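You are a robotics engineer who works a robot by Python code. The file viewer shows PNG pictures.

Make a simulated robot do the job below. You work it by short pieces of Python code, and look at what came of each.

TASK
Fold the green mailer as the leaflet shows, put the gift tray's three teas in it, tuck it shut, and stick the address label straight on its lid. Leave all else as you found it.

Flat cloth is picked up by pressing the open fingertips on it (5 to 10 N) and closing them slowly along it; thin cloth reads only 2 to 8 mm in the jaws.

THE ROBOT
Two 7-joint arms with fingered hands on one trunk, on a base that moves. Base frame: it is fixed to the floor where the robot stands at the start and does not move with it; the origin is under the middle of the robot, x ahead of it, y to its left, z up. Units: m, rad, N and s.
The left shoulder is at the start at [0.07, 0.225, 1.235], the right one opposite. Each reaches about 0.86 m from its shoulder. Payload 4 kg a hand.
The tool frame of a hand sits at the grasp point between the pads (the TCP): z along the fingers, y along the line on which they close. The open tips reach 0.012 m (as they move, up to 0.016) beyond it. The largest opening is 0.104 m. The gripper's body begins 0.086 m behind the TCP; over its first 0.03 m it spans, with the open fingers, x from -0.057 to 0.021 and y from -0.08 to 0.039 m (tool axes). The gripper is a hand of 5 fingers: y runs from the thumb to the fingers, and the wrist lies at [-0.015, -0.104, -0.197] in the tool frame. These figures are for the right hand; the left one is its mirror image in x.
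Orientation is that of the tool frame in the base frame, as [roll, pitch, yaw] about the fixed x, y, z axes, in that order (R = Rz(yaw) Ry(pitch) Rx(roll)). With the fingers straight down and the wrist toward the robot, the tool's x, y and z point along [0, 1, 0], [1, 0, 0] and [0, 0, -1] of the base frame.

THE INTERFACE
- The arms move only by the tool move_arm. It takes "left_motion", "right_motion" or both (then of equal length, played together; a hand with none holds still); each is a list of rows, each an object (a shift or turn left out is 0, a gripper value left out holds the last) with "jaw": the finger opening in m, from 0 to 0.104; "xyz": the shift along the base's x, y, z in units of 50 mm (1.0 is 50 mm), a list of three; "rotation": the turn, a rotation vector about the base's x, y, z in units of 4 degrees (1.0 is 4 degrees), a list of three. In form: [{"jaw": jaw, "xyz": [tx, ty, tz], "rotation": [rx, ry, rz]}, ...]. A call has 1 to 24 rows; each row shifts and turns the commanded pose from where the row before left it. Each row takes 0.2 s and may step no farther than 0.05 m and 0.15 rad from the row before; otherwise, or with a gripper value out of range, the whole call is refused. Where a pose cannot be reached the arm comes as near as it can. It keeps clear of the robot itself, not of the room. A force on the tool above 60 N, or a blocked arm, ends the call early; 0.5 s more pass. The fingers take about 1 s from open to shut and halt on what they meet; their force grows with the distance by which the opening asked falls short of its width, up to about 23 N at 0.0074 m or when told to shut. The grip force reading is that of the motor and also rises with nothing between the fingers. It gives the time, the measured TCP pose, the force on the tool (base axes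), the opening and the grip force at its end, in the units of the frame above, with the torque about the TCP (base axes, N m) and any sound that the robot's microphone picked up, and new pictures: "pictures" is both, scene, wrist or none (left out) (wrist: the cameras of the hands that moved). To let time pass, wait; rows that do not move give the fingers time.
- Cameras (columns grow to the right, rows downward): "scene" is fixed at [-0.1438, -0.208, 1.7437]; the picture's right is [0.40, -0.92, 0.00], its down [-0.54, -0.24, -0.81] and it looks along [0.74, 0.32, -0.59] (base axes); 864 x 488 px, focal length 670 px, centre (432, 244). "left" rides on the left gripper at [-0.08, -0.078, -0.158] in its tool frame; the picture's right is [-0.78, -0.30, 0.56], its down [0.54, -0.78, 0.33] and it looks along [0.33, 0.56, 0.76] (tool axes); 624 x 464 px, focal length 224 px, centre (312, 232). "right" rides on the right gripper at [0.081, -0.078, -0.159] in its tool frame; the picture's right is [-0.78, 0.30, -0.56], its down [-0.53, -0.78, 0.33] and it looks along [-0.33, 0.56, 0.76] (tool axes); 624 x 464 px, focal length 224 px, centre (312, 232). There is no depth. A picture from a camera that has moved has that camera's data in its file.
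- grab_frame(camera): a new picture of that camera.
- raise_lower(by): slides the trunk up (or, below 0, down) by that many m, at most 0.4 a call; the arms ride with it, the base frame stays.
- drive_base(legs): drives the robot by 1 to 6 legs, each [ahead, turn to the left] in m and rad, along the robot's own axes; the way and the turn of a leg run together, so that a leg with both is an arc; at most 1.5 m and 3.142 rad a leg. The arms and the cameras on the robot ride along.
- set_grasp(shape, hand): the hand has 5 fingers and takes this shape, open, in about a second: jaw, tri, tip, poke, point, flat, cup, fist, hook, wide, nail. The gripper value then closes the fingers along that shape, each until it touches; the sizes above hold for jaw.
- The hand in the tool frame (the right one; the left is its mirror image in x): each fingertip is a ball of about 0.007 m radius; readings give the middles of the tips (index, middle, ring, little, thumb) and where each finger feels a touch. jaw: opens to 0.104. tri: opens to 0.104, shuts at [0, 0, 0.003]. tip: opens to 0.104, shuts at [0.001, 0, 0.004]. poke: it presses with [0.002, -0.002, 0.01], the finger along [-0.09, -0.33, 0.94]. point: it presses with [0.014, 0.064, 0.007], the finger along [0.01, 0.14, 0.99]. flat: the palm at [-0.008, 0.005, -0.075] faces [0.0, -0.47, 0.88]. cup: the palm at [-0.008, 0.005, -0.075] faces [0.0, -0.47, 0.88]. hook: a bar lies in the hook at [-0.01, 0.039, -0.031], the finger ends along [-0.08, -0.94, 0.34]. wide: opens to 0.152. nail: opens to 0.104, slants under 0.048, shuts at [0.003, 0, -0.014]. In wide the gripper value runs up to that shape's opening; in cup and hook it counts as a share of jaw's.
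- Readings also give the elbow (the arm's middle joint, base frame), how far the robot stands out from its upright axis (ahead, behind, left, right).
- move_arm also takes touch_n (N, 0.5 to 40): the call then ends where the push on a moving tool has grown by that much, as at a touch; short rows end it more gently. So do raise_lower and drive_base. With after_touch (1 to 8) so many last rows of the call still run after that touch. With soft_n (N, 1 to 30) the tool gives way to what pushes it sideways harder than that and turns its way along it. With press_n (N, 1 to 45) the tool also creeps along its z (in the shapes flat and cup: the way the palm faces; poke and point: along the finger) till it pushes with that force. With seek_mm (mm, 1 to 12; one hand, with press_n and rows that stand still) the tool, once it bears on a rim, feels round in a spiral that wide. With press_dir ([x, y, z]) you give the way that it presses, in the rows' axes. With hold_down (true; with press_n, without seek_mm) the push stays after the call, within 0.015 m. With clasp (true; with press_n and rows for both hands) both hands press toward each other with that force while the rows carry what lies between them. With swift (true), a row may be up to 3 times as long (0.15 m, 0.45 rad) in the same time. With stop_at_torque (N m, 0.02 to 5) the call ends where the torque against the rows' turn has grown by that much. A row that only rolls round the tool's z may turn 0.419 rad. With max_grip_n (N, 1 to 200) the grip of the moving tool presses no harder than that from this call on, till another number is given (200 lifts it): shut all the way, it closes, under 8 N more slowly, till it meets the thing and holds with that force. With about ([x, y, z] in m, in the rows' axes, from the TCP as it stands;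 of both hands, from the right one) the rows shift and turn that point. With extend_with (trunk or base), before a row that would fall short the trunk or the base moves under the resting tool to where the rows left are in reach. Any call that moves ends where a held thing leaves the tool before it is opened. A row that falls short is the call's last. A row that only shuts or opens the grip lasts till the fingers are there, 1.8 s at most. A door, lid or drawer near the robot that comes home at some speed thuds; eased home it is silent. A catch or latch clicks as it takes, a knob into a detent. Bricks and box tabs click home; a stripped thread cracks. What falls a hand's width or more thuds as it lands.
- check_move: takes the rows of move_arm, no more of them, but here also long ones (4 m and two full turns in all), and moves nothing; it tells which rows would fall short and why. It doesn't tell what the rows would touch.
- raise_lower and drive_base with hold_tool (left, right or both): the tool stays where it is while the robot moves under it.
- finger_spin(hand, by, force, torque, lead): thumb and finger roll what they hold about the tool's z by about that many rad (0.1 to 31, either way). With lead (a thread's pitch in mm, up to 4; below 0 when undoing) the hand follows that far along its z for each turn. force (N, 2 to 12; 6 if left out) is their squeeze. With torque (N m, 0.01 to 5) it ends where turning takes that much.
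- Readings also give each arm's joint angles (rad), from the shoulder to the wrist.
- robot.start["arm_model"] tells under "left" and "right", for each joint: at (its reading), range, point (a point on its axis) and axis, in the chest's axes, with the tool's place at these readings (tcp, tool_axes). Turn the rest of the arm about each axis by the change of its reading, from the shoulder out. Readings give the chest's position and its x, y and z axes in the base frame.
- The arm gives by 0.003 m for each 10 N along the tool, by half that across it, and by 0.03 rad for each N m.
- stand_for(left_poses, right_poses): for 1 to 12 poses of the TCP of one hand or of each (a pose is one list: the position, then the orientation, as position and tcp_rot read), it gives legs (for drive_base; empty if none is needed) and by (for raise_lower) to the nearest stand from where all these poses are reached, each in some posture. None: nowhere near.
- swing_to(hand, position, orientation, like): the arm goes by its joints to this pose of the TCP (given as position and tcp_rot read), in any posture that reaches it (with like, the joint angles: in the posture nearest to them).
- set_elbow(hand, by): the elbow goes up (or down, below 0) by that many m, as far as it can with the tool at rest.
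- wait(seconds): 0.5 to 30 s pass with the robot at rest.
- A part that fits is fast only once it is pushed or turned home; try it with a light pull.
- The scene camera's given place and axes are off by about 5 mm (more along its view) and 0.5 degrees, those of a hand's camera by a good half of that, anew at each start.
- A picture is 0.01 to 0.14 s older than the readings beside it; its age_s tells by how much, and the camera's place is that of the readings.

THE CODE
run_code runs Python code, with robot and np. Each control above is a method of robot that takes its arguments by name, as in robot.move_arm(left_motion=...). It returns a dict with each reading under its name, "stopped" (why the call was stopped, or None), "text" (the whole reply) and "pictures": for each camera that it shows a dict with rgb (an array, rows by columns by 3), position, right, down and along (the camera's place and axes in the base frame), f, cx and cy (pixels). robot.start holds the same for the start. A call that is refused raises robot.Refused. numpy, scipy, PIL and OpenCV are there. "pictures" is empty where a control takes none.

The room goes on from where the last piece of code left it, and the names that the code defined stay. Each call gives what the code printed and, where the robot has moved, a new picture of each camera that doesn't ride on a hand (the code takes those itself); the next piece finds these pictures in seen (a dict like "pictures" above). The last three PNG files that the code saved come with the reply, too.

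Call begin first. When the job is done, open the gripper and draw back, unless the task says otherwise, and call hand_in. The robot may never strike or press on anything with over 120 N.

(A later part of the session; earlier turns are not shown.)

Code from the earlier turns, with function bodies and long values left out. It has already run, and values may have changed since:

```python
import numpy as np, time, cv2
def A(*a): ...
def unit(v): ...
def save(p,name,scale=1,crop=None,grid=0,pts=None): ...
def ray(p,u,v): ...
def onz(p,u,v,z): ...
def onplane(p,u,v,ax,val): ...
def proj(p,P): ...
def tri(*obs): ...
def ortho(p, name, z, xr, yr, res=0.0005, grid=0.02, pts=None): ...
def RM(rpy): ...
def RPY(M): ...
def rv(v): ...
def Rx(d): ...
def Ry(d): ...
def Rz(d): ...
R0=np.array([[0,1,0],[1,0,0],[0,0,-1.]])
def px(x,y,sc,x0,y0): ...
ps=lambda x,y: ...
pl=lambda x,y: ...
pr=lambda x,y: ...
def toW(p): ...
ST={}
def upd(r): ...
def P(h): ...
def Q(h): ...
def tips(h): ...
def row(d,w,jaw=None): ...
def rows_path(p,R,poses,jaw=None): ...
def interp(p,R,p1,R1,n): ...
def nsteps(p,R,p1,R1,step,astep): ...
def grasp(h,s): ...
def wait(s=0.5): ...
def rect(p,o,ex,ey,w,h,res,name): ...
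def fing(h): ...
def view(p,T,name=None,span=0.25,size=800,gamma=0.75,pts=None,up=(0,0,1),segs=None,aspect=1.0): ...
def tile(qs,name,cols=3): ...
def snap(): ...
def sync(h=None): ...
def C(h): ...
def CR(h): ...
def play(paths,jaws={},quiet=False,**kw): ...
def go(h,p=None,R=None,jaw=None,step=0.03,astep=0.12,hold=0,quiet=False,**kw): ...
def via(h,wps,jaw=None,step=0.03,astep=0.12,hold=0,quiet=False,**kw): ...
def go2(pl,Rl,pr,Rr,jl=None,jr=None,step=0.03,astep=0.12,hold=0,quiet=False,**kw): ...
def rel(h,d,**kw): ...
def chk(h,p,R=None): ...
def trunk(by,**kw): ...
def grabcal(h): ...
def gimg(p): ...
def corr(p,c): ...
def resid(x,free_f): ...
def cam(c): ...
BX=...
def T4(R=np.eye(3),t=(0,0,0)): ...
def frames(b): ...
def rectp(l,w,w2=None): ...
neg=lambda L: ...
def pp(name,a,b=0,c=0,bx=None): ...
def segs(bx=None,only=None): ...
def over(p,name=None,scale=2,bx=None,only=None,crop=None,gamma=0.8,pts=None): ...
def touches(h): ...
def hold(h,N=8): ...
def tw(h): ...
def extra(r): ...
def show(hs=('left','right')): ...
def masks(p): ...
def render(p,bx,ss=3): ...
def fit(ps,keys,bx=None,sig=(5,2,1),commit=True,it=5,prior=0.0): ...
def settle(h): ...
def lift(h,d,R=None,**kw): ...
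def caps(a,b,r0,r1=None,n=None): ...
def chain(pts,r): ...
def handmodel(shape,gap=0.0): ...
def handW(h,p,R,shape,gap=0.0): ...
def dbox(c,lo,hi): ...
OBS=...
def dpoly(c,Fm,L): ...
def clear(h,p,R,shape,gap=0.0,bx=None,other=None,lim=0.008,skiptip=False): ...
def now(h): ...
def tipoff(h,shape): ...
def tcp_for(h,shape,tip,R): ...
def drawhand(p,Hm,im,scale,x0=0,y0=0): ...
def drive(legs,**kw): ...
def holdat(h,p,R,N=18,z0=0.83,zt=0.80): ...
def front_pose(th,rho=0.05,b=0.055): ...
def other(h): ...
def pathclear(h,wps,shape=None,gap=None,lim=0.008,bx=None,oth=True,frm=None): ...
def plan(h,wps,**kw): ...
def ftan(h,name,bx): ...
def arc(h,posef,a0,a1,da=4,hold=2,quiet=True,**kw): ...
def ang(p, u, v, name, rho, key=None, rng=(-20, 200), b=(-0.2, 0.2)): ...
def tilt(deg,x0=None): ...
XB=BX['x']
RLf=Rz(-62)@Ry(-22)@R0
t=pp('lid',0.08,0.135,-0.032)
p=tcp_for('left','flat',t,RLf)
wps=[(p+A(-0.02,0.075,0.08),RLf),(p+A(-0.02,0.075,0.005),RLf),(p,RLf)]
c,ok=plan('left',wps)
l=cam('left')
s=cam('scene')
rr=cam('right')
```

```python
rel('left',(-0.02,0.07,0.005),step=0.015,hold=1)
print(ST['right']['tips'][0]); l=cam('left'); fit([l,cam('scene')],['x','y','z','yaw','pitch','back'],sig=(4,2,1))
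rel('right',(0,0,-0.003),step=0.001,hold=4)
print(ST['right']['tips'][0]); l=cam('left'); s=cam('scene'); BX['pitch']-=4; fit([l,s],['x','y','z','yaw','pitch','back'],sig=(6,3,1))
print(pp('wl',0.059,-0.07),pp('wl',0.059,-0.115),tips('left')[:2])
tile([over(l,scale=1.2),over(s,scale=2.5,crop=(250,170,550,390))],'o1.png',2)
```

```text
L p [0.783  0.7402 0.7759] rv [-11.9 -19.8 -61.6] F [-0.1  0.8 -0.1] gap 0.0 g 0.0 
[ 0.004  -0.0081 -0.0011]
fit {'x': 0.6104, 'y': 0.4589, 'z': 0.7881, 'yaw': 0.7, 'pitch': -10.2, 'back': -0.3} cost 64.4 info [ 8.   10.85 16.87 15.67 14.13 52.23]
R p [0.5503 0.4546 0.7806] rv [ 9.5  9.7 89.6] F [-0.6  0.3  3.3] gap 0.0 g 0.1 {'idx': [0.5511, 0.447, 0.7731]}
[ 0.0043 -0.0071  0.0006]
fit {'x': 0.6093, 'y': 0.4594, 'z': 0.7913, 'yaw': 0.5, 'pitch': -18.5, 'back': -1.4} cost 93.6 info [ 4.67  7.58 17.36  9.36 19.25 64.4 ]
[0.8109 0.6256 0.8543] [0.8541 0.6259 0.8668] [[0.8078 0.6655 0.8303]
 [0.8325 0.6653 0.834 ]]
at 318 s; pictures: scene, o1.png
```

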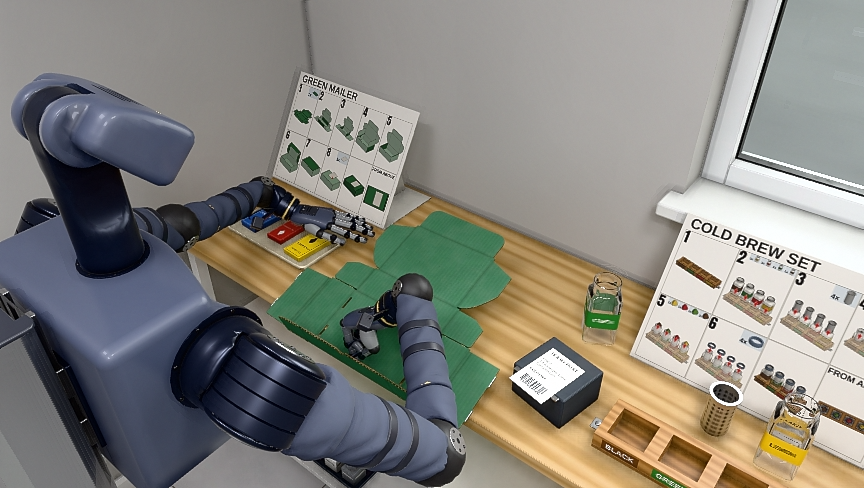

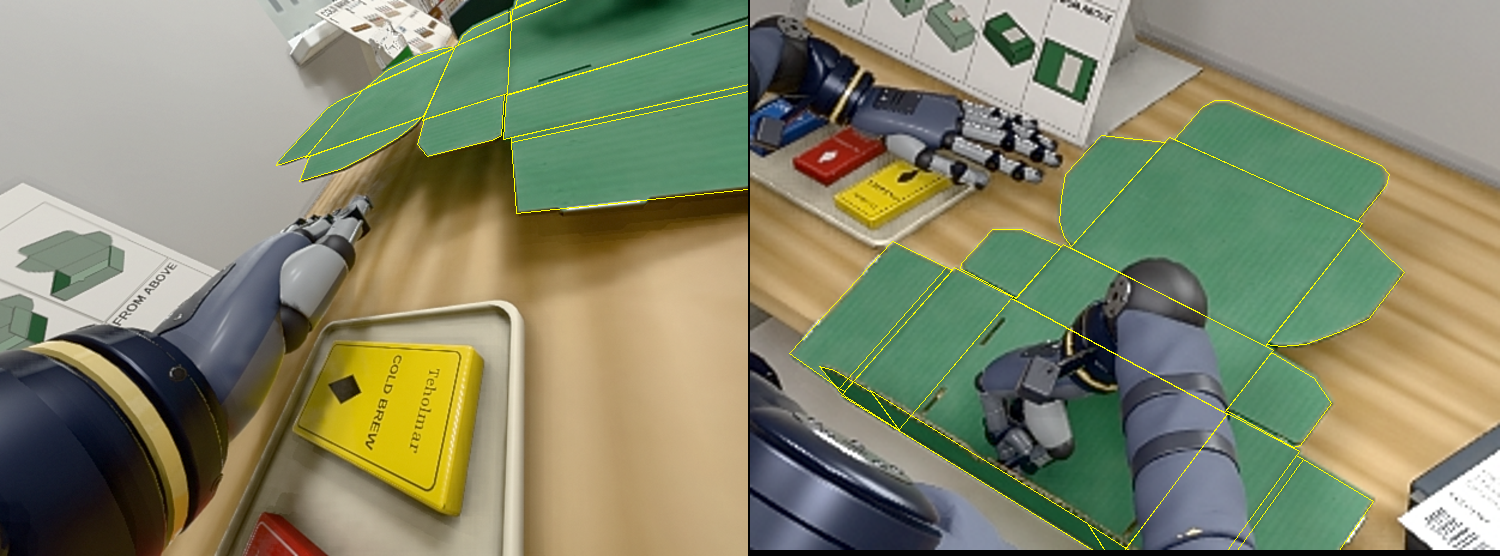

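```python
rel('left',(0.02,-0.074,-0.007),step=0.02,hold=1)
l=cam('left'); s=cam('scene'); fit([l,s],['x','y','z','yaw','pitch','back'],sig=(4,2,1)); print(ST['left']['el'],ST['right']['tips'][0])
tile([over(l,scale=1.2),over(s,scale=2.5,crop=(250,170,550,390))],'o1.png',2)
```

```text
L p [0.7995 0.6666 0.7701] rv [-12.  -19.8 -61.6] F [-0.1 -0.   0.2] gap 0.0 g 0.2 
fit {'x': 0.6072, 'y': 0.4589, 'z': 0.7955, 'yaw': 0.5, 'pitch': -17.6, 'back': 1.4} cost 140.0 info [ 17.49  14.95  20.56  35.84  32.38 101.3 ]
[0.4417 0.7749 1.0005] [ 0.0029 -0.0063 -0.0004]
at 319 s; pictures: scene, o1.png
```

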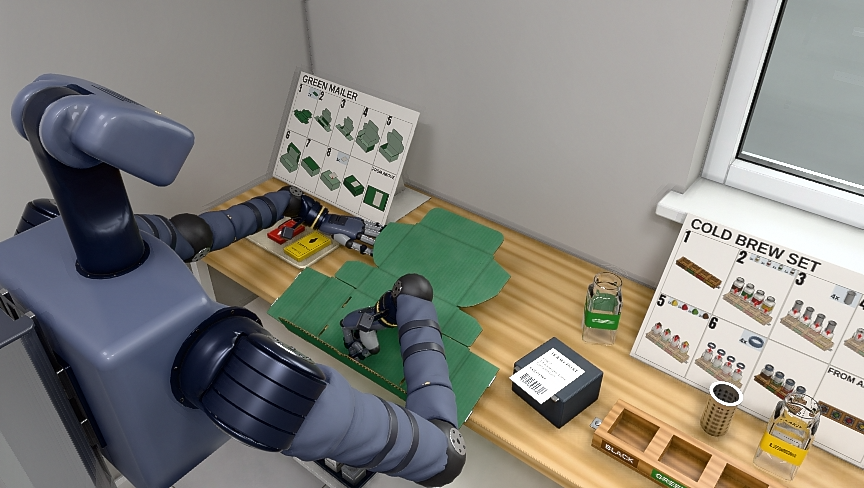

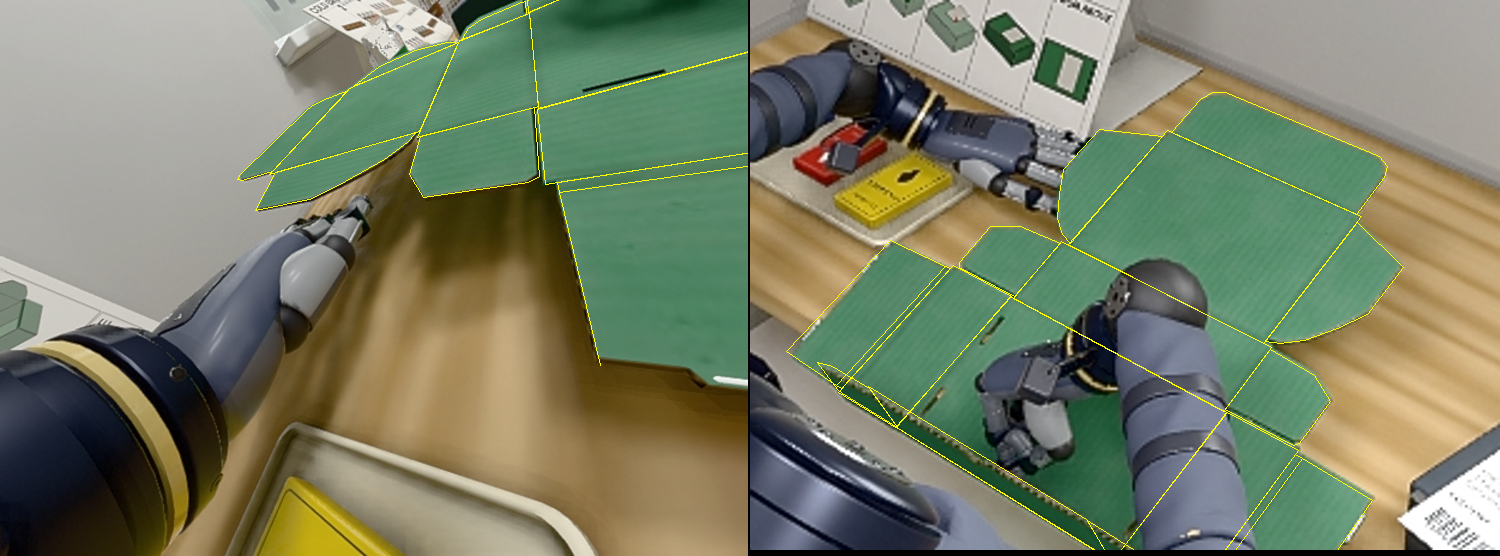

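```python
rel('right',(0.004,0,0.012),step=0.002,quiet=True)
rel('right',(0.04,-0.005,0.07),step=0.015,hold=1)
l=cam('left'); s=cam('scene'); BX['pitch']=-12; fit([l,s],['x','y','z','yaw','pitch','back'],sig=(6,3,1))
go('right',A(0.62,0.455,0.885),Rz(88)@Ry(-1)@R0,quiet=True)
grasp('right','jaw')
RRh=Rz(88)@Ry(-1)@R0
go('right',A(0.622,0.465,0.825),RRh,hold=1); settle('right')
rel('right',(0,0,-0.04),step=0.003,touch_n=10)
hold('right',22); show('left')
BX.update(pitch=0,z=0.781,back=20); l=cam('left'); rr=cam('right'); s=cam('scene'); fit([l,rr,s],['x','y','yaw','back','lid','wl'],sig=(6,3,1))
tile([over(l,scale=1.2),over(s,scale=2.5,crop=(250,170,550,390))],'o1.png',2)
```

```text
R p [0.5952 0.4504 0.8624] rv [ 9.5  9.7 89.6] F [ 0.1 -0.5  0.3] gap 0.0 g 0.1 
fit {'x': 0.5945, 'y': 0.4499, 'z': 0.7907, 'yaw': -3.1, 'pitch': -12.8, 'back': 1.4} cost 238.7 info [14.34 17.47 13.36 29.62 20.02 68.53]
R p [0.6209 0.4656 0.8249] rv [ 1.  -0.8 87.7] F [ 0.9 -0.3  0.4] gap 0.1021 g 0.0 
R p [0.6238 0.4655 0.7949] rv [ 1.2 -1.6 87.7] F [ 2.1 -0.3  4.8] gap 0.1021 g 0.0 {'mid': [0.6405, 0.5268, 0.7852], 'thumb': [0.6217, 0.4057, 0.7853]}
    stopped in row 14 (right hand): the force on the tool changed by as much as was asked 
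R p [0.6239 0.4638 0.7934] rv [ 0.7 -2.  88.1] F [-0.5 -6.  24. ] gap 0.0943 g 0.1 {'mid': [0.6338, 0.5268, 0.7845], 'thumb': [0.6193, 0.3988, 0.7845]}
L p [0.7995 0.6674 0.7693] rv [-11.9 -19.8 -61.5] F [-0.4  1.5 -1.8] gap 0.096 g 0.0 {'idx': [0.8175, 0.6001, 0.8419]}
fit {'x': 0.5977, 'y': 0.4488, 'yaw': -2.8, 'back': 13.5, 'lid': 3.7, 'wl': 22.5} cost 1495.0 info [102.74  23.78  77.59  80.75  46.93   2.  ]
at 336 s; pictures: scene, o1.png
```

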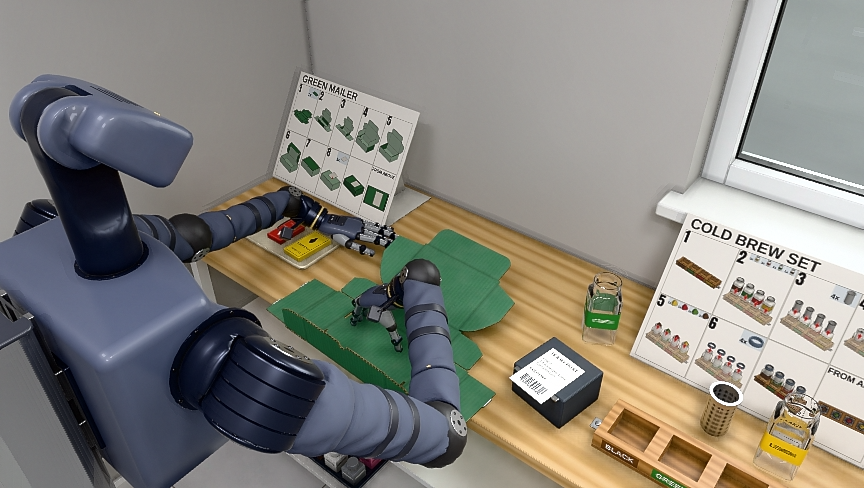

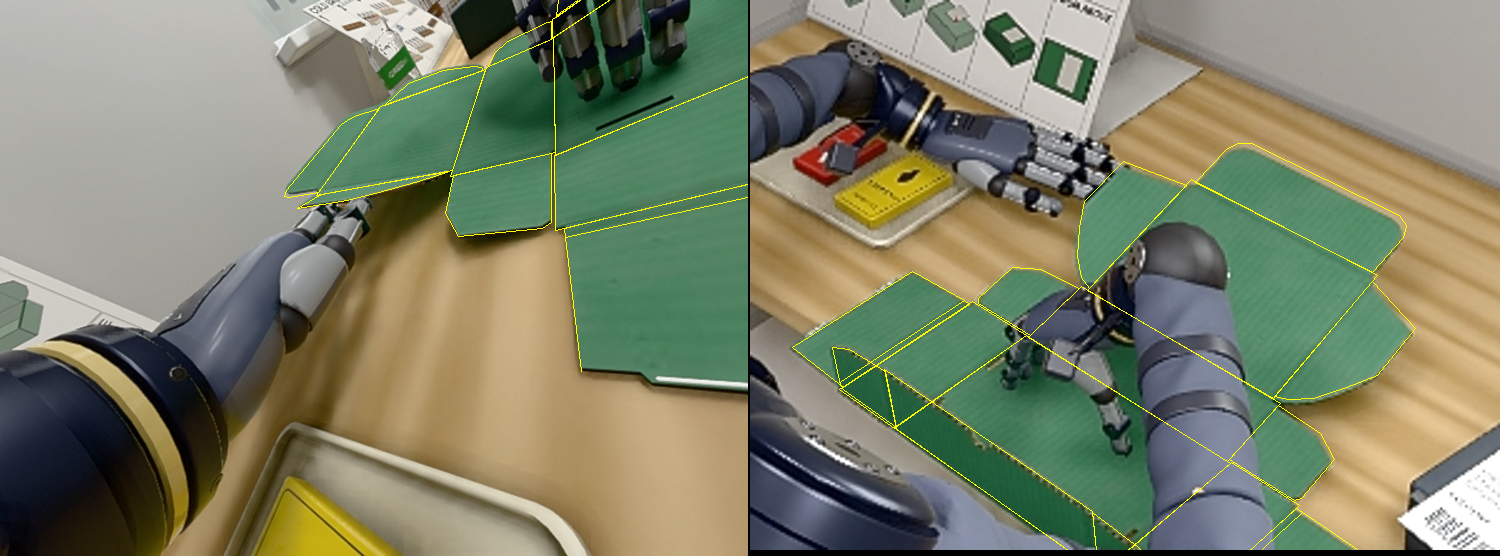

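```python
print(pp('lid',0.08,0.1055),pp('wl',0.059,-0.08),tips('left')[0])
R1=Rz(-72)@Ry(-25)@R0
t=tips('left')[0]+A(0.0,-0.04,-0.012)
p=tcp_for('left','flat',t,R1); print(chk('left',p,R1),clear('left',p,R1,'flat',lim=0.015))
```

```text
[0.8196 0.5435 0.8207] [0.8156 0.5983 0.8422] [0.8266 0.5918 0.8267]
left hand would fall short: row 1 (row 1: the arm is stretched; short by 0.029 m and 0.122 rad; the last pose is in reach with the trunk moved by -0.1 m; with extend_with the robot looks for a place from which the rows are in reach) {'f0/lid': 2, 'th/wl': -4}
at 338 s; pictures: scene
```

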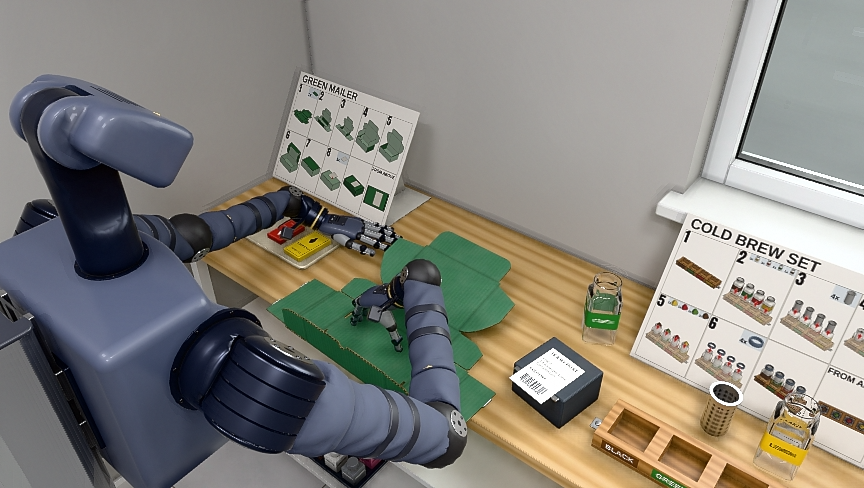

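```python
rel('left',(-0.004,-0.03,-0.008),step=0.005,hold=2)
l=cam('left'); s=cam('scene'); fit([l,s],['back','lid','wl'],sig=(4,2,1)); i1=over(l,scale=1.2)
def toloc(name,X,bx=None): return (np.linalg.inv(frames(bx or BX)[name])@np.r_[X,1])[:3]
b0={**BX,'back':0,'lid':0,'wl':0}
def back_pose(th,rho=0.15,b=0.112):
    bx={**b0,'back':th}; t=pp('back',rho,b,-0.009,bx)
    R=Ry(np.interp(th,[15,70],[0,-20]))@Rz(np.interp(th,[15,30,50],[-62,-66,-85]))@Ry(-22)@R0
    return tcp_for('left','flat',t,R),R,bx
print(toloc('back',tips('left')[0],b0))
for th in (18,25,35,45,55,65,75):
    p,R,bx=back_pose(th); print(th,clear('left',p,R,'flat',bx={**bx,'back':th-3,'lid':5,'wl':20},other=now('right'),lim=0.003))
print(chk('left',[back_pose(th)[:2] for th in (18,25,35,45,55,65,75)]))
tile([i1,over(s,scale=2.5,crop=(250,170,550,390))],'o1.png',2)
```

```text
L p [0.7957 0.6368 0.7612] rv [-12.2 -20.  -61.4] F [-0.1  4.2 -2. ] gap 0.096 g 0.0 {'idx': [0.8181, 0.5588, 0.8277], 'thumb': [0.7719, 0.5802, 0.8279]}
fit {'back': 10.0, 'lid': 6.7, 'wl': 32.8} cost 364.3 info [51.07 26.12  0.22]
[0.1456 0.1234 0.0404]
18 {'f0/lid': 2, 'th/wl': -5}
25 {'f0/lid': 2, 'f0/wl': -6}
35 {'f0/lid': 2, 'f0/wl': -4}
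45 {'f0/lid': 2, 'th/wl': -3}
55 {'f0/lid': 2, 'th/wl': -4}
65 {'f0/lid': 2, 'th/wl': -3}
75 {'f0/lid': 2, 'th/wl': -1}
every row is in reach
at 346 s; pictures: scene, o1.png
```

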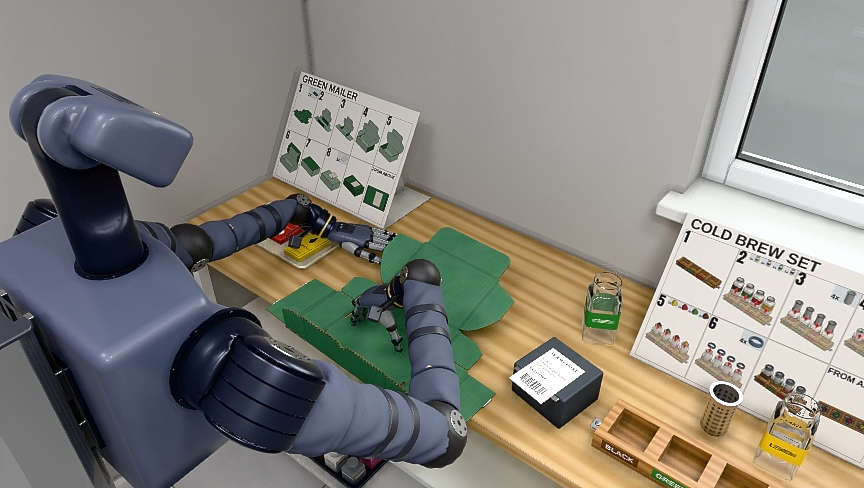

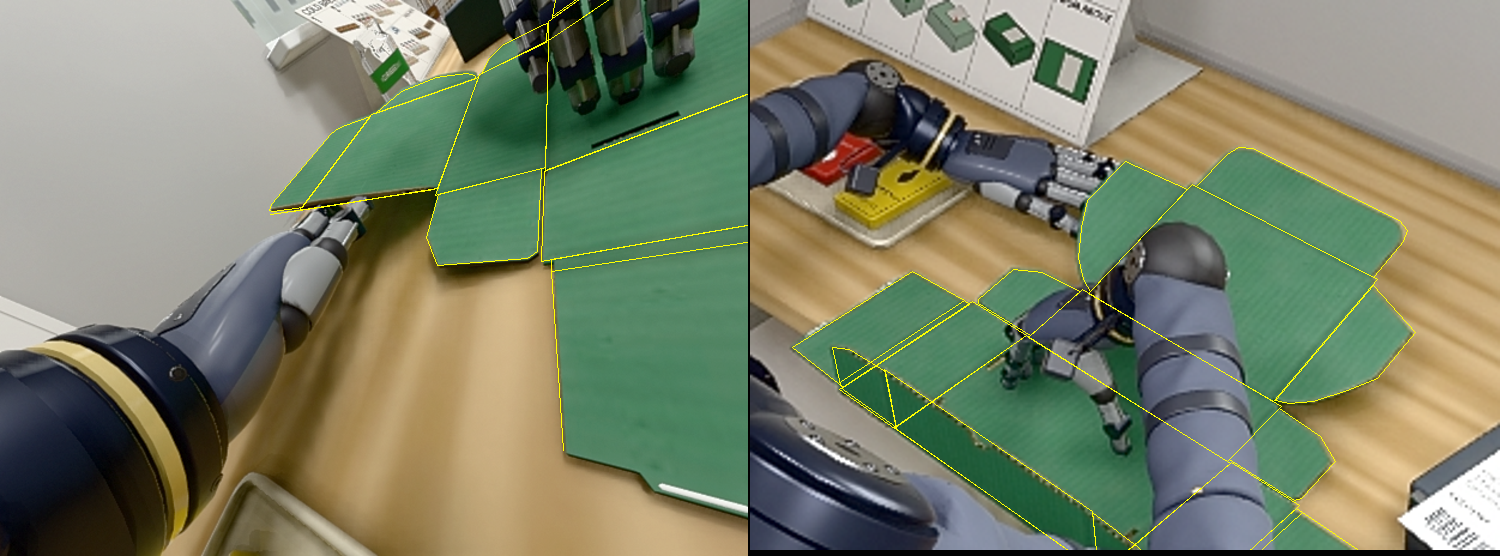

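```python
bp=lambda th: back_pose(th,b=np.interp(th,[18,45],[0.118,0.098]))
arc('left',bp,17,30,da=2); show()
arc('left',bp,30,47,da=2); show()
BX.update(back=42,lid=7,wl=35); l=cam('left'); rr=cam('right'); s=cam('scene'); fit([l,rr,s],['x','y','yaw','back','lid','wl'],sig=(6,3,1))
tile([over(l,scale=1.2),over(s,scale=2.5,crop=(250,170,550,390))],'o1.png',2)
```

```text
L p [0.7955 0.6274 0.7907] rv [ -9.9 -24.4 -65.7] F [ 0.5  7.8 -2.9] gap 0.096 g 0.1 {'idx': [0.8089, 0.543, 0.8552], 'thumb': [0.7605, 0.571, 0.8566]}
R p [0.6226 0.4666 0.7923] rv [ 0.8 -2.  87.9] F [-1.6 -4.9 22.8] gap 0.0938 g 0.1 {'mid': [0.6323, 0.5265, 0.7831], 'thumb': [0.6159, 0.4011, 0.7833]}
L p [0.7967 0.6177 0.8308] rv [ -7.1 -27.5 -83. ] F [ 1.4  2.  -2.4] gap 0.0 g 0.0 {'idx': [0.7774, 0.5431, 0.8959], 'thumb': [0.7396, 0.5706, 0.8877]}
R p [0.6223 0.4664 0.7925] rv [ 0.9 -2.1 87.5] F [-1.5 -5.8 23.4] gap 0.0953 g 0.0 {'mid': [0.633, 0.5286, 0.7824], 'thumb': [0.6175, 0.4013, 0.7836]}
fit {'x': 0.5965, 'y': 0.4501, 'yaw': -3.8, 'back': 46.0, 'lid': 6.5, 'wl': 48.7} cost 2078.5 info [115.12  17.07  89.21 109.47  59.38   0.71]
at 356 s; pictures: scene, o1.png
```

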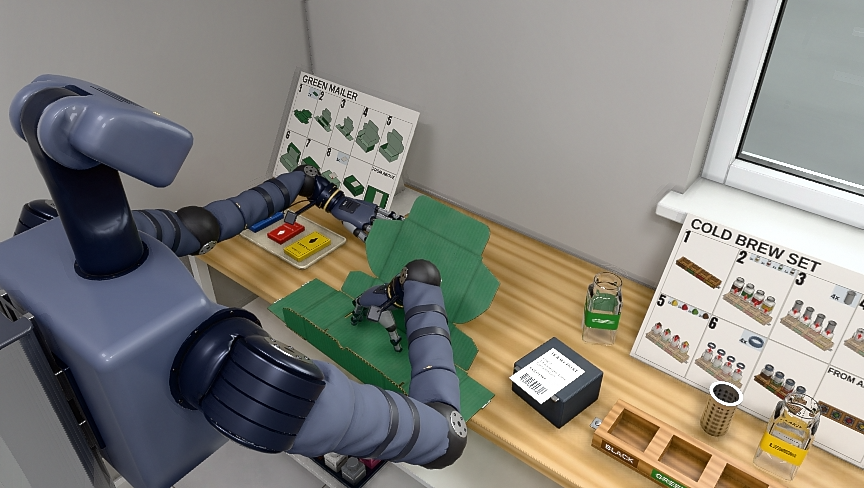

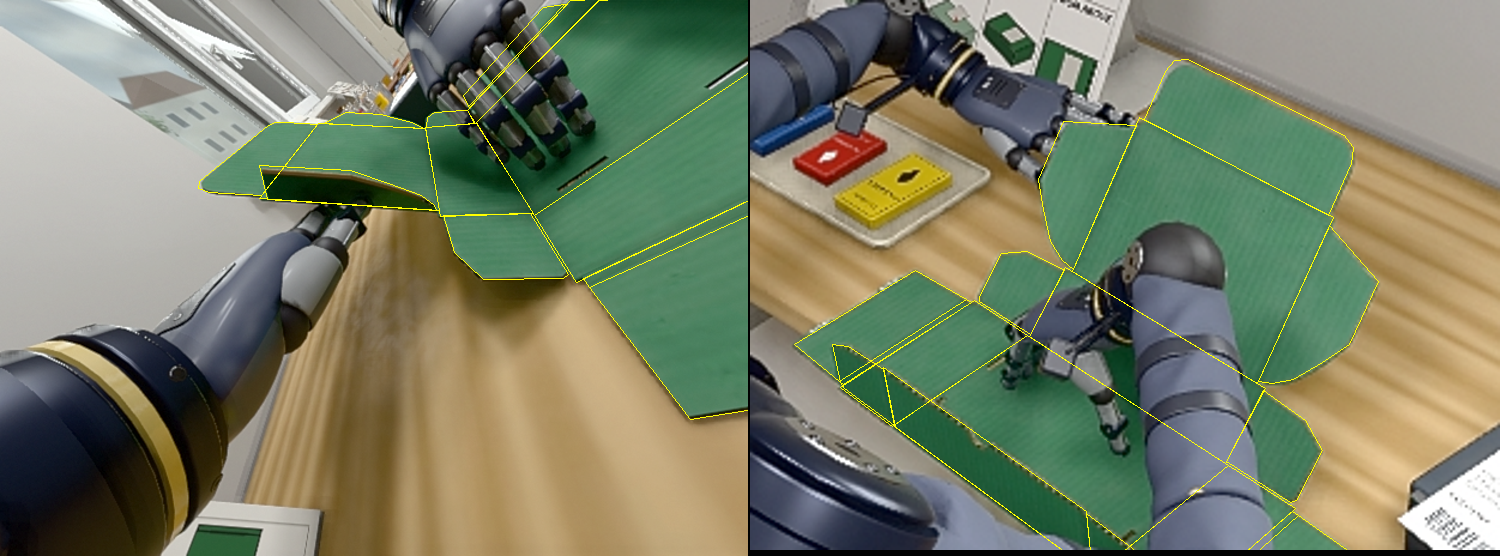

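```python
b0={**BX,'back':0,'lid':0,'wl':0}
def back_pose(th,rho=0.15,b=0.095):
    bx={**b0,'back':th}; t=pp('back',rho,b,-0.009,bx)
    R=Ry(np.interp(th,[47,70],[-12,-38]))@Rz(np.interp(th,[47,60],[-82,-92]))@Ry(-22)@R0
    return tcp_for('left','flat',t,R),R,bx
for th in (50,58,67):
    p,R,bx=back_pose(th); bb={**bx,'back':th-1,'lid':6,'wl':40}; print(th,clear('left',p,R,'flat',bx=bb,other=now('right'),lim=0.01),clear('right',P('right'),Q('right'),'jaw',0.1,bx=bb,lim=0.01))
t=chk('left',[back_pose(th)[:2] for th in (50,58,67)]); print(t)
if 'every' in t:
    arc('left',back_pose,47,67,da=2); show()
    BX.update(back=66); l=cam('left'); rr=cam('right'); s=cam('scene'); fit([l,rr,s],['x','y','yaw','back','lid','wl'],sig=(6,3,1))
    tile([over(l,scale=1.2),over(s,scale=2.5,crop=(250,170,550,390))],'o1.png',2)
```

```text
50 {'f0/lid': 2, 'th/wl': -3} {'th/table': 1, 'th/base': -1}
58 {'f0/lid': 3, 'th/wl': 2} {'th/table': 1, 'th/base': -1}
67 {'f0/lid': 3, 'f0/wl': 3} {'th/table': 1, 'th/base': -1}
every row is in reach
L p [0.787  0.6141 0.8785] rv [ 10.6 -43.1 -94.7] F [2.3 0.7 0. ] gap 0.0957 g 0.0 {'idx': [0.7314, 0.5452, 0.9274]}
R p [0.6226 0.466  0.7924] rv [ 0.8 -1.8 87.7] F [-0.7 -4.3 20.8] gap 0.0939 g 0.0 {'mid': [0.6331, 0.5276, 0.7833], 'thumb': [0.6173, 0.402, 0.7841]}
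fit {'x': 0.5971, 'y': 0.4511, 'yaw': -3.7, 'back': 68.3, 'lid': 4.5, 'wl': 32.1} cost 2022.2 info [105.67   4.78  79.57 104.09  51.52   0.6 ]
at 364 s; pictures: scene, o1.png
```

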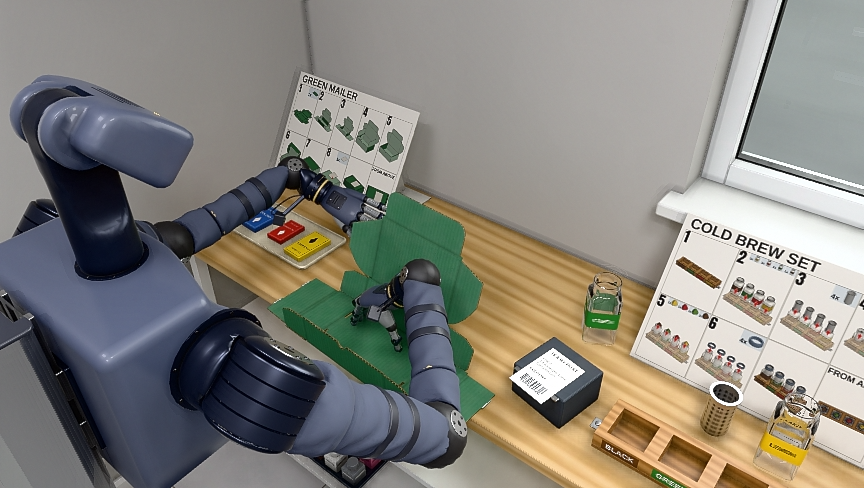

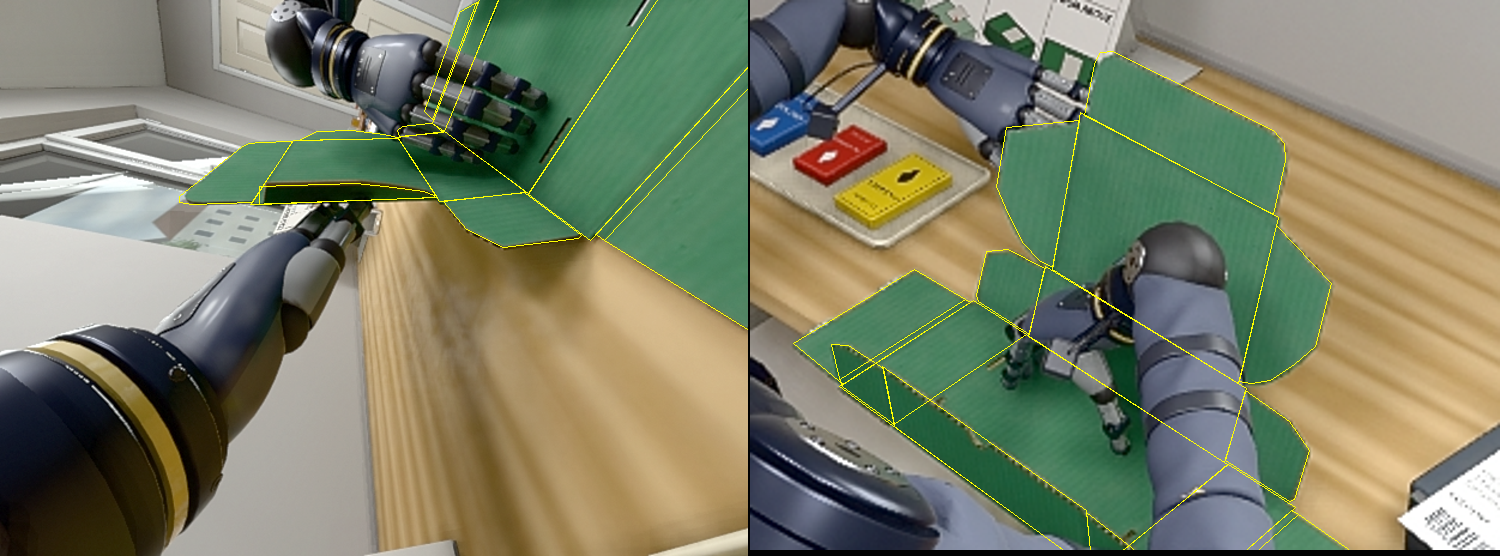

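```python
p,R,_=back_pose(42); 
go('left',p,CR('left'),step=0.01,quiet=True)
rel('left',(0.01,0.10,0.01),step=0.02)
lift('right',(0,0,0.018))
BX.update(back=46,lid=0,wl=30); l=cam('left'); rr=cam('right'); s=cam('scene'); fit([l,rr,s],['x','y','yaw','back','lid','wl'],sig=(6,3,1))
go('right',A(0.615,0.375,0.803),RRh,step=0.015,hold=1)
rel('right',(0.092,0,0),step=0.006,hold=1)
BX['x']+=0.06; l=cam('left'); rr=cam('right'); s=cam('scene'); fit([l,rr,s],['x','y','yaw','back'],sig=(10,5,2,1))
tile([over(l,scale=1.2),over(s,scale=2.5,crop=(250,170,550,390))],'o1.png',2)
```

```text
!! off by [-0.0043 -0.0074  0.0002] 0.43669802343924874
L p [0.8125 0.7044 0.8307] rv [ 10.9 -43.4 -94.7] F [0.5 0.  0.1] gap 0.0 g 0.2 
     left hand out of reach, approached as far as the arm can: row 6 (row 6: the arm is stretched; short by 0.007 m and 0.0 rad)
  !! off by [ 0.0004 -0.0012 -0.0131] 1.4030477133672508
fit {'x': 0.5971, 'y': 0.4503, 'yaw': -3.7, 'back': 41.8, 'lid': -1.2, 'wl': 31.4} cost 2311.2 info [79.38 11.13 47.15 78.82 40.38  1.51]
R p [0.6143 0.3742 0.8017] rv [ 1.1 -0.9 88.1] F [0.7 1.  0. ] gap 0.0979 g 0.1 
R p [0.7064 0.375  0.8031] rv [ 1.  -0.7 88.1] F [-0.4  0.5  0.2] gap 0.0979 g 0.1 
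fit {'x': 0.5985, 'y': 0.451, 'yaw': -3.6, 'back': 0.3} cost 2675.2 info [36.9  23.51 62.12 75.47]
at 385 s; pictures: scene, o1.png
```

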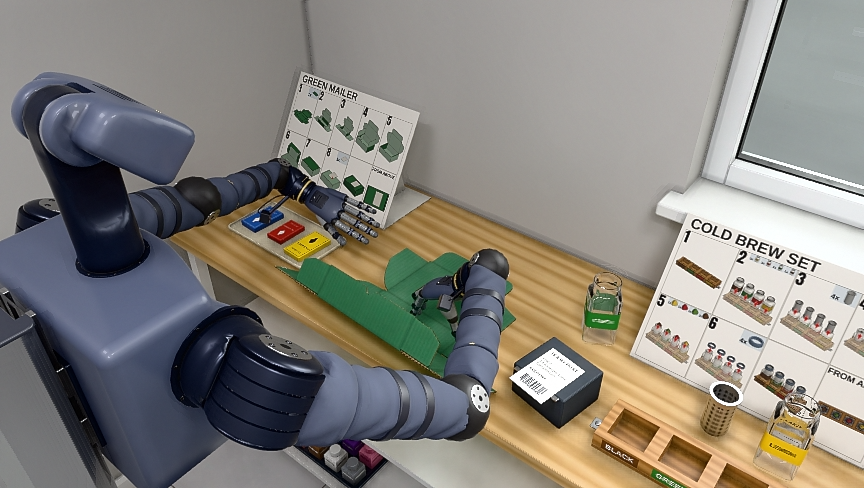

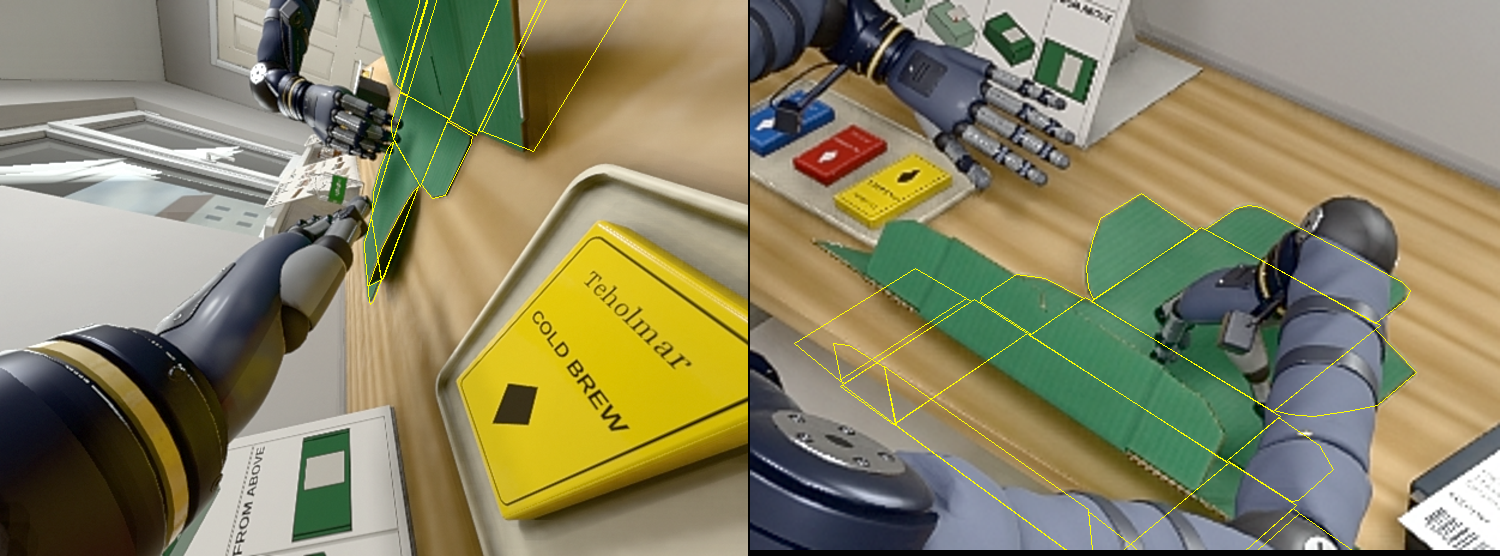

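```python
Hb=pp('back',0,0,0); YW=BX['yaw']
def rocked(deg,back=42):
    c=Hb+Rz(YW)@A(-0.0745*np.cos(np.radians(deg)),0,0.0745*np.sin(np.radians(deg)))
    return dict(x=c[0],y=c[1],z=c[2],pitch=deg,back=back)
BX.update(rocked(42)); fit([l,rr,s],['x','y','z','yaw','pitch','back'],sig=(6,3,1))
print(clear('right',P('right'),Q('right'),'jaw',0.1,lim=0.02))
wps=[(A(0.72,0.37,0.83),RRh),(A(0.74,0.33,0.90),Rz(70)@R0),(A(0.74,0.22,0.96),Rz(45)@R0)]
c,ok=plan('right',wps,lim=0.015)
tile([over(rr,scale=1.2),over(s,scale=2.5,crop=(250,170,550,390))],'o1.png',2)
```

```text
fit {'x': 0.6169, 'y': 0.4502, 'z': 0.83, 'yaw': -3.7, 'pitch': 41.3, 'back': 41.8} cost 170.7 info [130.85  20.65 116.05 168.21  88.06  74.14]
{'th/table': 12, 'f1/back': 11, 'f2/lid': 15, 'th/ebr': 10}
clear: {} | every row is in reach
at 387 s; pictures: scene, o1.png
```

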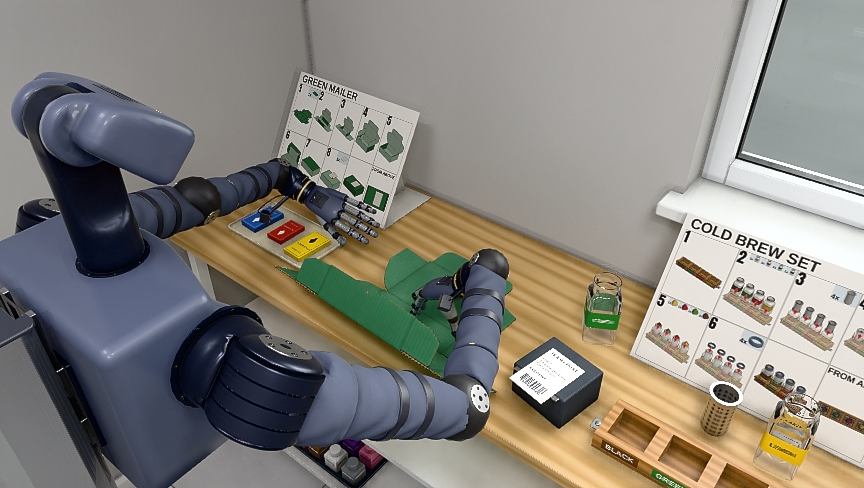

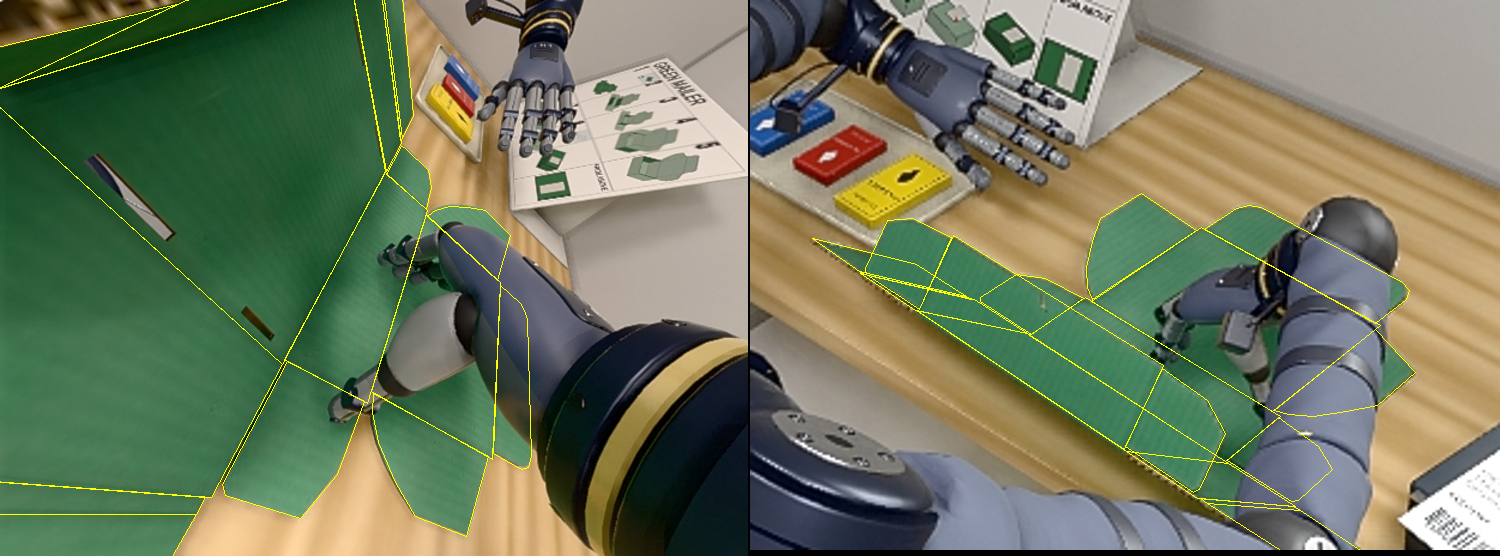

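```python
via('right',wps,step=0.02)
RLp=Rz(-80)@Ry(10)@R0
def rock_pose(d,c=0.009):
    bx={**BX,**rocked(d)}; t=pp('il',0.035,-0.0,c,bx); return tcp_for('left','flat',t,RLp),RLp,bx
p,R,_=rock_pose(41,0.03)
wps=[(A(0.76,0.76,0.92),Rz(-85)@Ry(-5)@R0),(p+A(0.02,0.01,0.04),R),(p,R)]
c,ok=plan('left',wps); print(chk('left',wps+[rock_pose(d)[:2] for d in (30,15,0)]))
for d in (41,20,2): p,R,bx=rock_pose(d); print(clear('left',p,R,'flat',bx=bx))
if ok:
    via('left',wps,step=0.02,quiet=True); settle('left')
    arc('left',rock_pose,43,3,da=2); show('left')
    BX.update(rocked(2)); l=cam('left'); rr=cam('right'); s=cam('scene'); fit([l,rr,s],['x','y','z','yaw','pitch','back'],sig=(6,3,1))
    tile([over(rr,scale=1.2),over(s,scale=2.5,crop=(250,170,550,390))],'o1.png',2)
```

```text
R p [0.7396 0.2199 0.9599] rv [ 0.2  0.1 45. ] F [-0.4 -0.2 -0.6] gap 0.0979 g 0.1 
clear: {} | every row is in reach
every row is in reach
{'th/il': -4}
{'f0/il': 0}
{'f1/table': -3, 'f1/il': -7}
  !! off by [-0.0036 -0.0065 -0.0009] 0.34895566455184757
L p [0.6098 0.7744 0.7888] rv [  7.2   8.3 -79.9] F [-0.3  0.1  0.5] gap 0.0 g 0.0 
fit {'x': 0.5953, 'y': 0.4511, 'z': 0.7814, 'yaw': -3.6, 'pitch': 1.0, 'back': 41.5} cost 427.7 info [17.51 17.67 12.76 37.66 24.24 97.15]
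at 407 s; pictures: scene, o1.png
```

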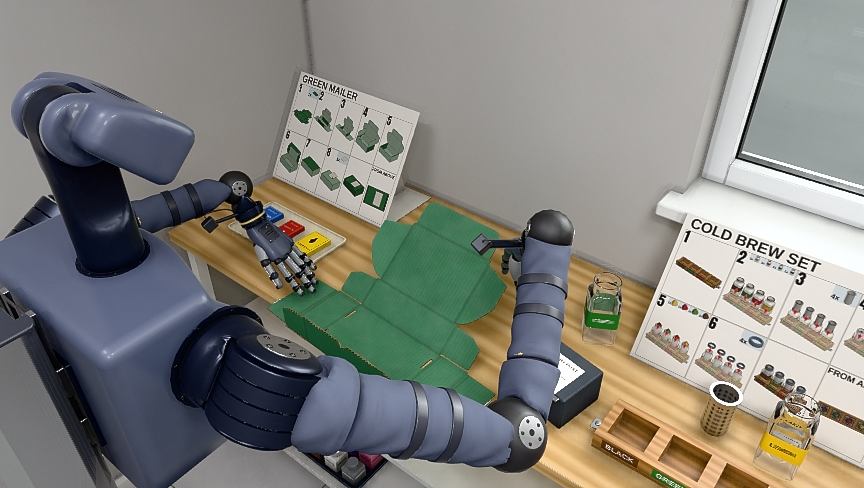

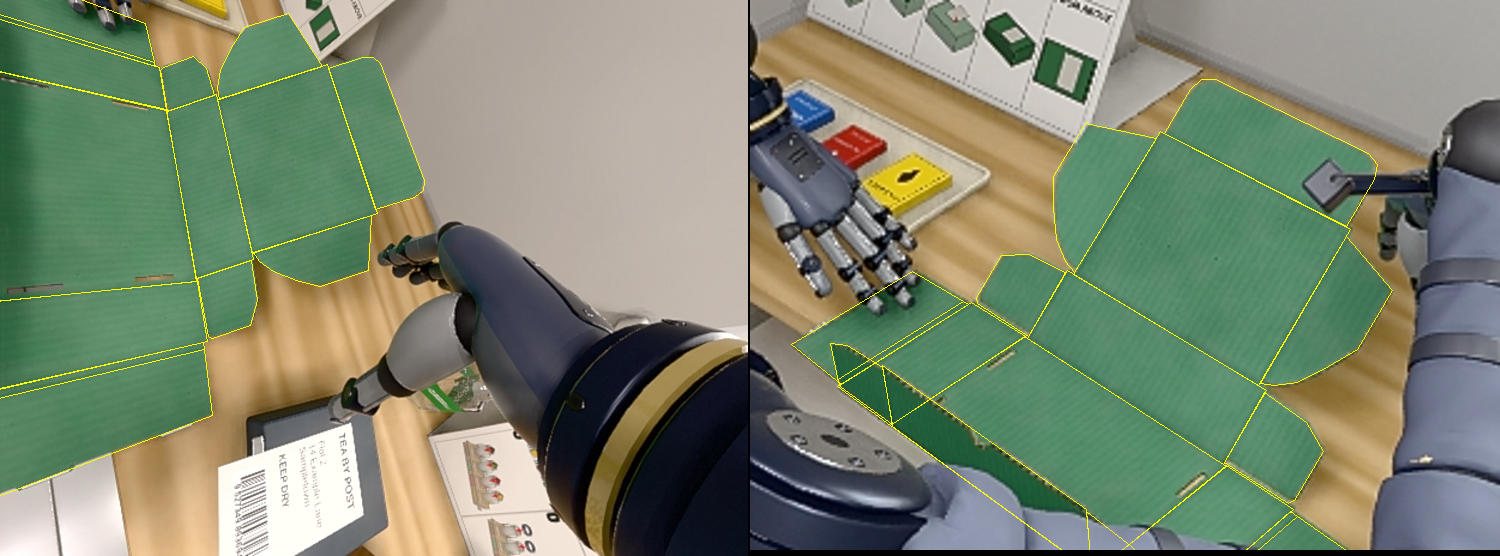

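```python
BX.update(pitch=0,z=0.781,x=0.596)
rel('left',(0,0.005,0.005),quiet=True)
go('right',A(0.66,0.17,0.96),Rz(45)@R0,quiet=True)
grasp('right','point')
Rp=Rz(35)@Ry(-22)@R0
t=pp('base',-0.0745-0.02,-0.03,0.012); p=tcp_for('right','point',t,Rp)
wps=[(A(0.53,0.2,0.90),Rp),(A(0.46,0.22,0.82),Rp),(p+A(-0.01,-0.02,0.01),Rp),(p,Rp)]
c,ok=plan('right',wps); print(clear('right',p+A(0.08,0,0),Rp,'point',bx={**BX,'x':BX['x']+0.068}))
if ok and not c:
    via('right',wps,quiet=True); settle('right')
    rel('right',(0.076,0,0),step=0.005,hold=1)
    BX['x']+=0.064; BX['yaw']=-1; l=cam('left'); rr=cam('right'); s=cam('scene'); fit([l,rr,s],['x','y','yaw','back'],sig=(6,3,1))
    tile([over(rr,scale=1.2),over(s,scale=2.5,crop=(250,170,550,390))],'o1.png',2)
```

```text
clear: {'f0/efr': (3, 2)} | every row is in reach
{'f0/table': 6, 'f0/base': 6, 'f0/front': -1, 'palm/efr': 3}
at 414 s; pictures: scene
```

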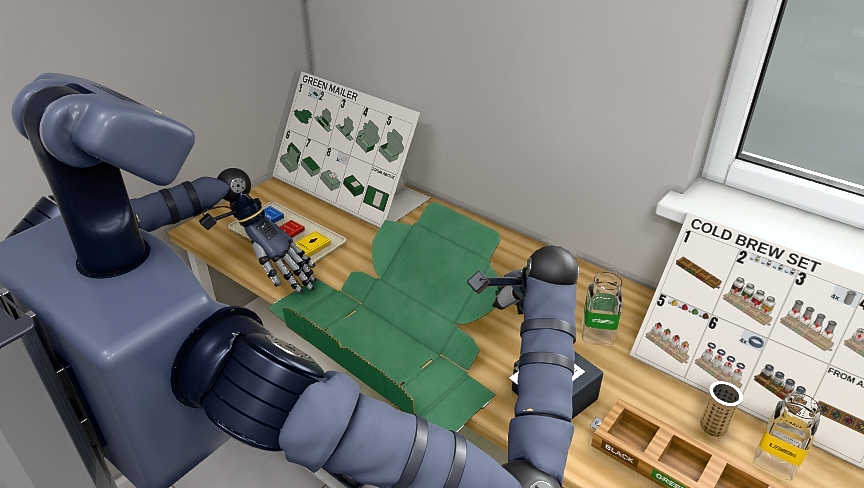

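```python
Rp=Rz(25)@Ry(-24)@R0
t=pp('base',-0.0745-0.02,-0.03,0.013); p=tcp_for('right','point',t,Rp)
wps=[(A(0.53,0.18,0.90),Rp),(A(0.435,0.20,0.81),Rp),(p+A(-0.02,-0.02,0.01),Rp),(p,Rp)]
c,ok=plan('right',wps); print(clear('right',p+A(0.078,0,0),Rp,'point',bx={**BX,'x':BX['x']+0.066}))
if ok and not c:
    via('right',wps,quiet=True); settle('right')
    rel('right',(0.076,0,0),step=0.005,hold=1)
    BX['x']+=0.064; BX['yaw']=-1; l=cam('left'); rr=cam('right'); s=cam('scene'); fit([l,rr,s],['x','y','yaw','back'],sig=(6,3,1))
    tile([over(rr,scale=1.2),over(s,scale=2.5,crop=(250,170,550,390))],'o1.png',2)
```

```text
clear: {} | every row is in reach
{'f0/table': 7, 'f0/base': 7, 'f0/front': -1}
R p [0.5293 0.3918 0.7686] rv [  5.4 -23.5  24.5] F [0.1 0.1 0.5] gap 0.0 g 0.1 {'idx': [0.5835, 0.4291, 0.792]}
fit {'x': 0.6598, 'y': 0.4507, 'yaw': 3.6, 'back': 39.5} cost 476.8 info [10.99  7.96 19.38 93.3 ]
at 423 s; pictures: scene, o1.png
```

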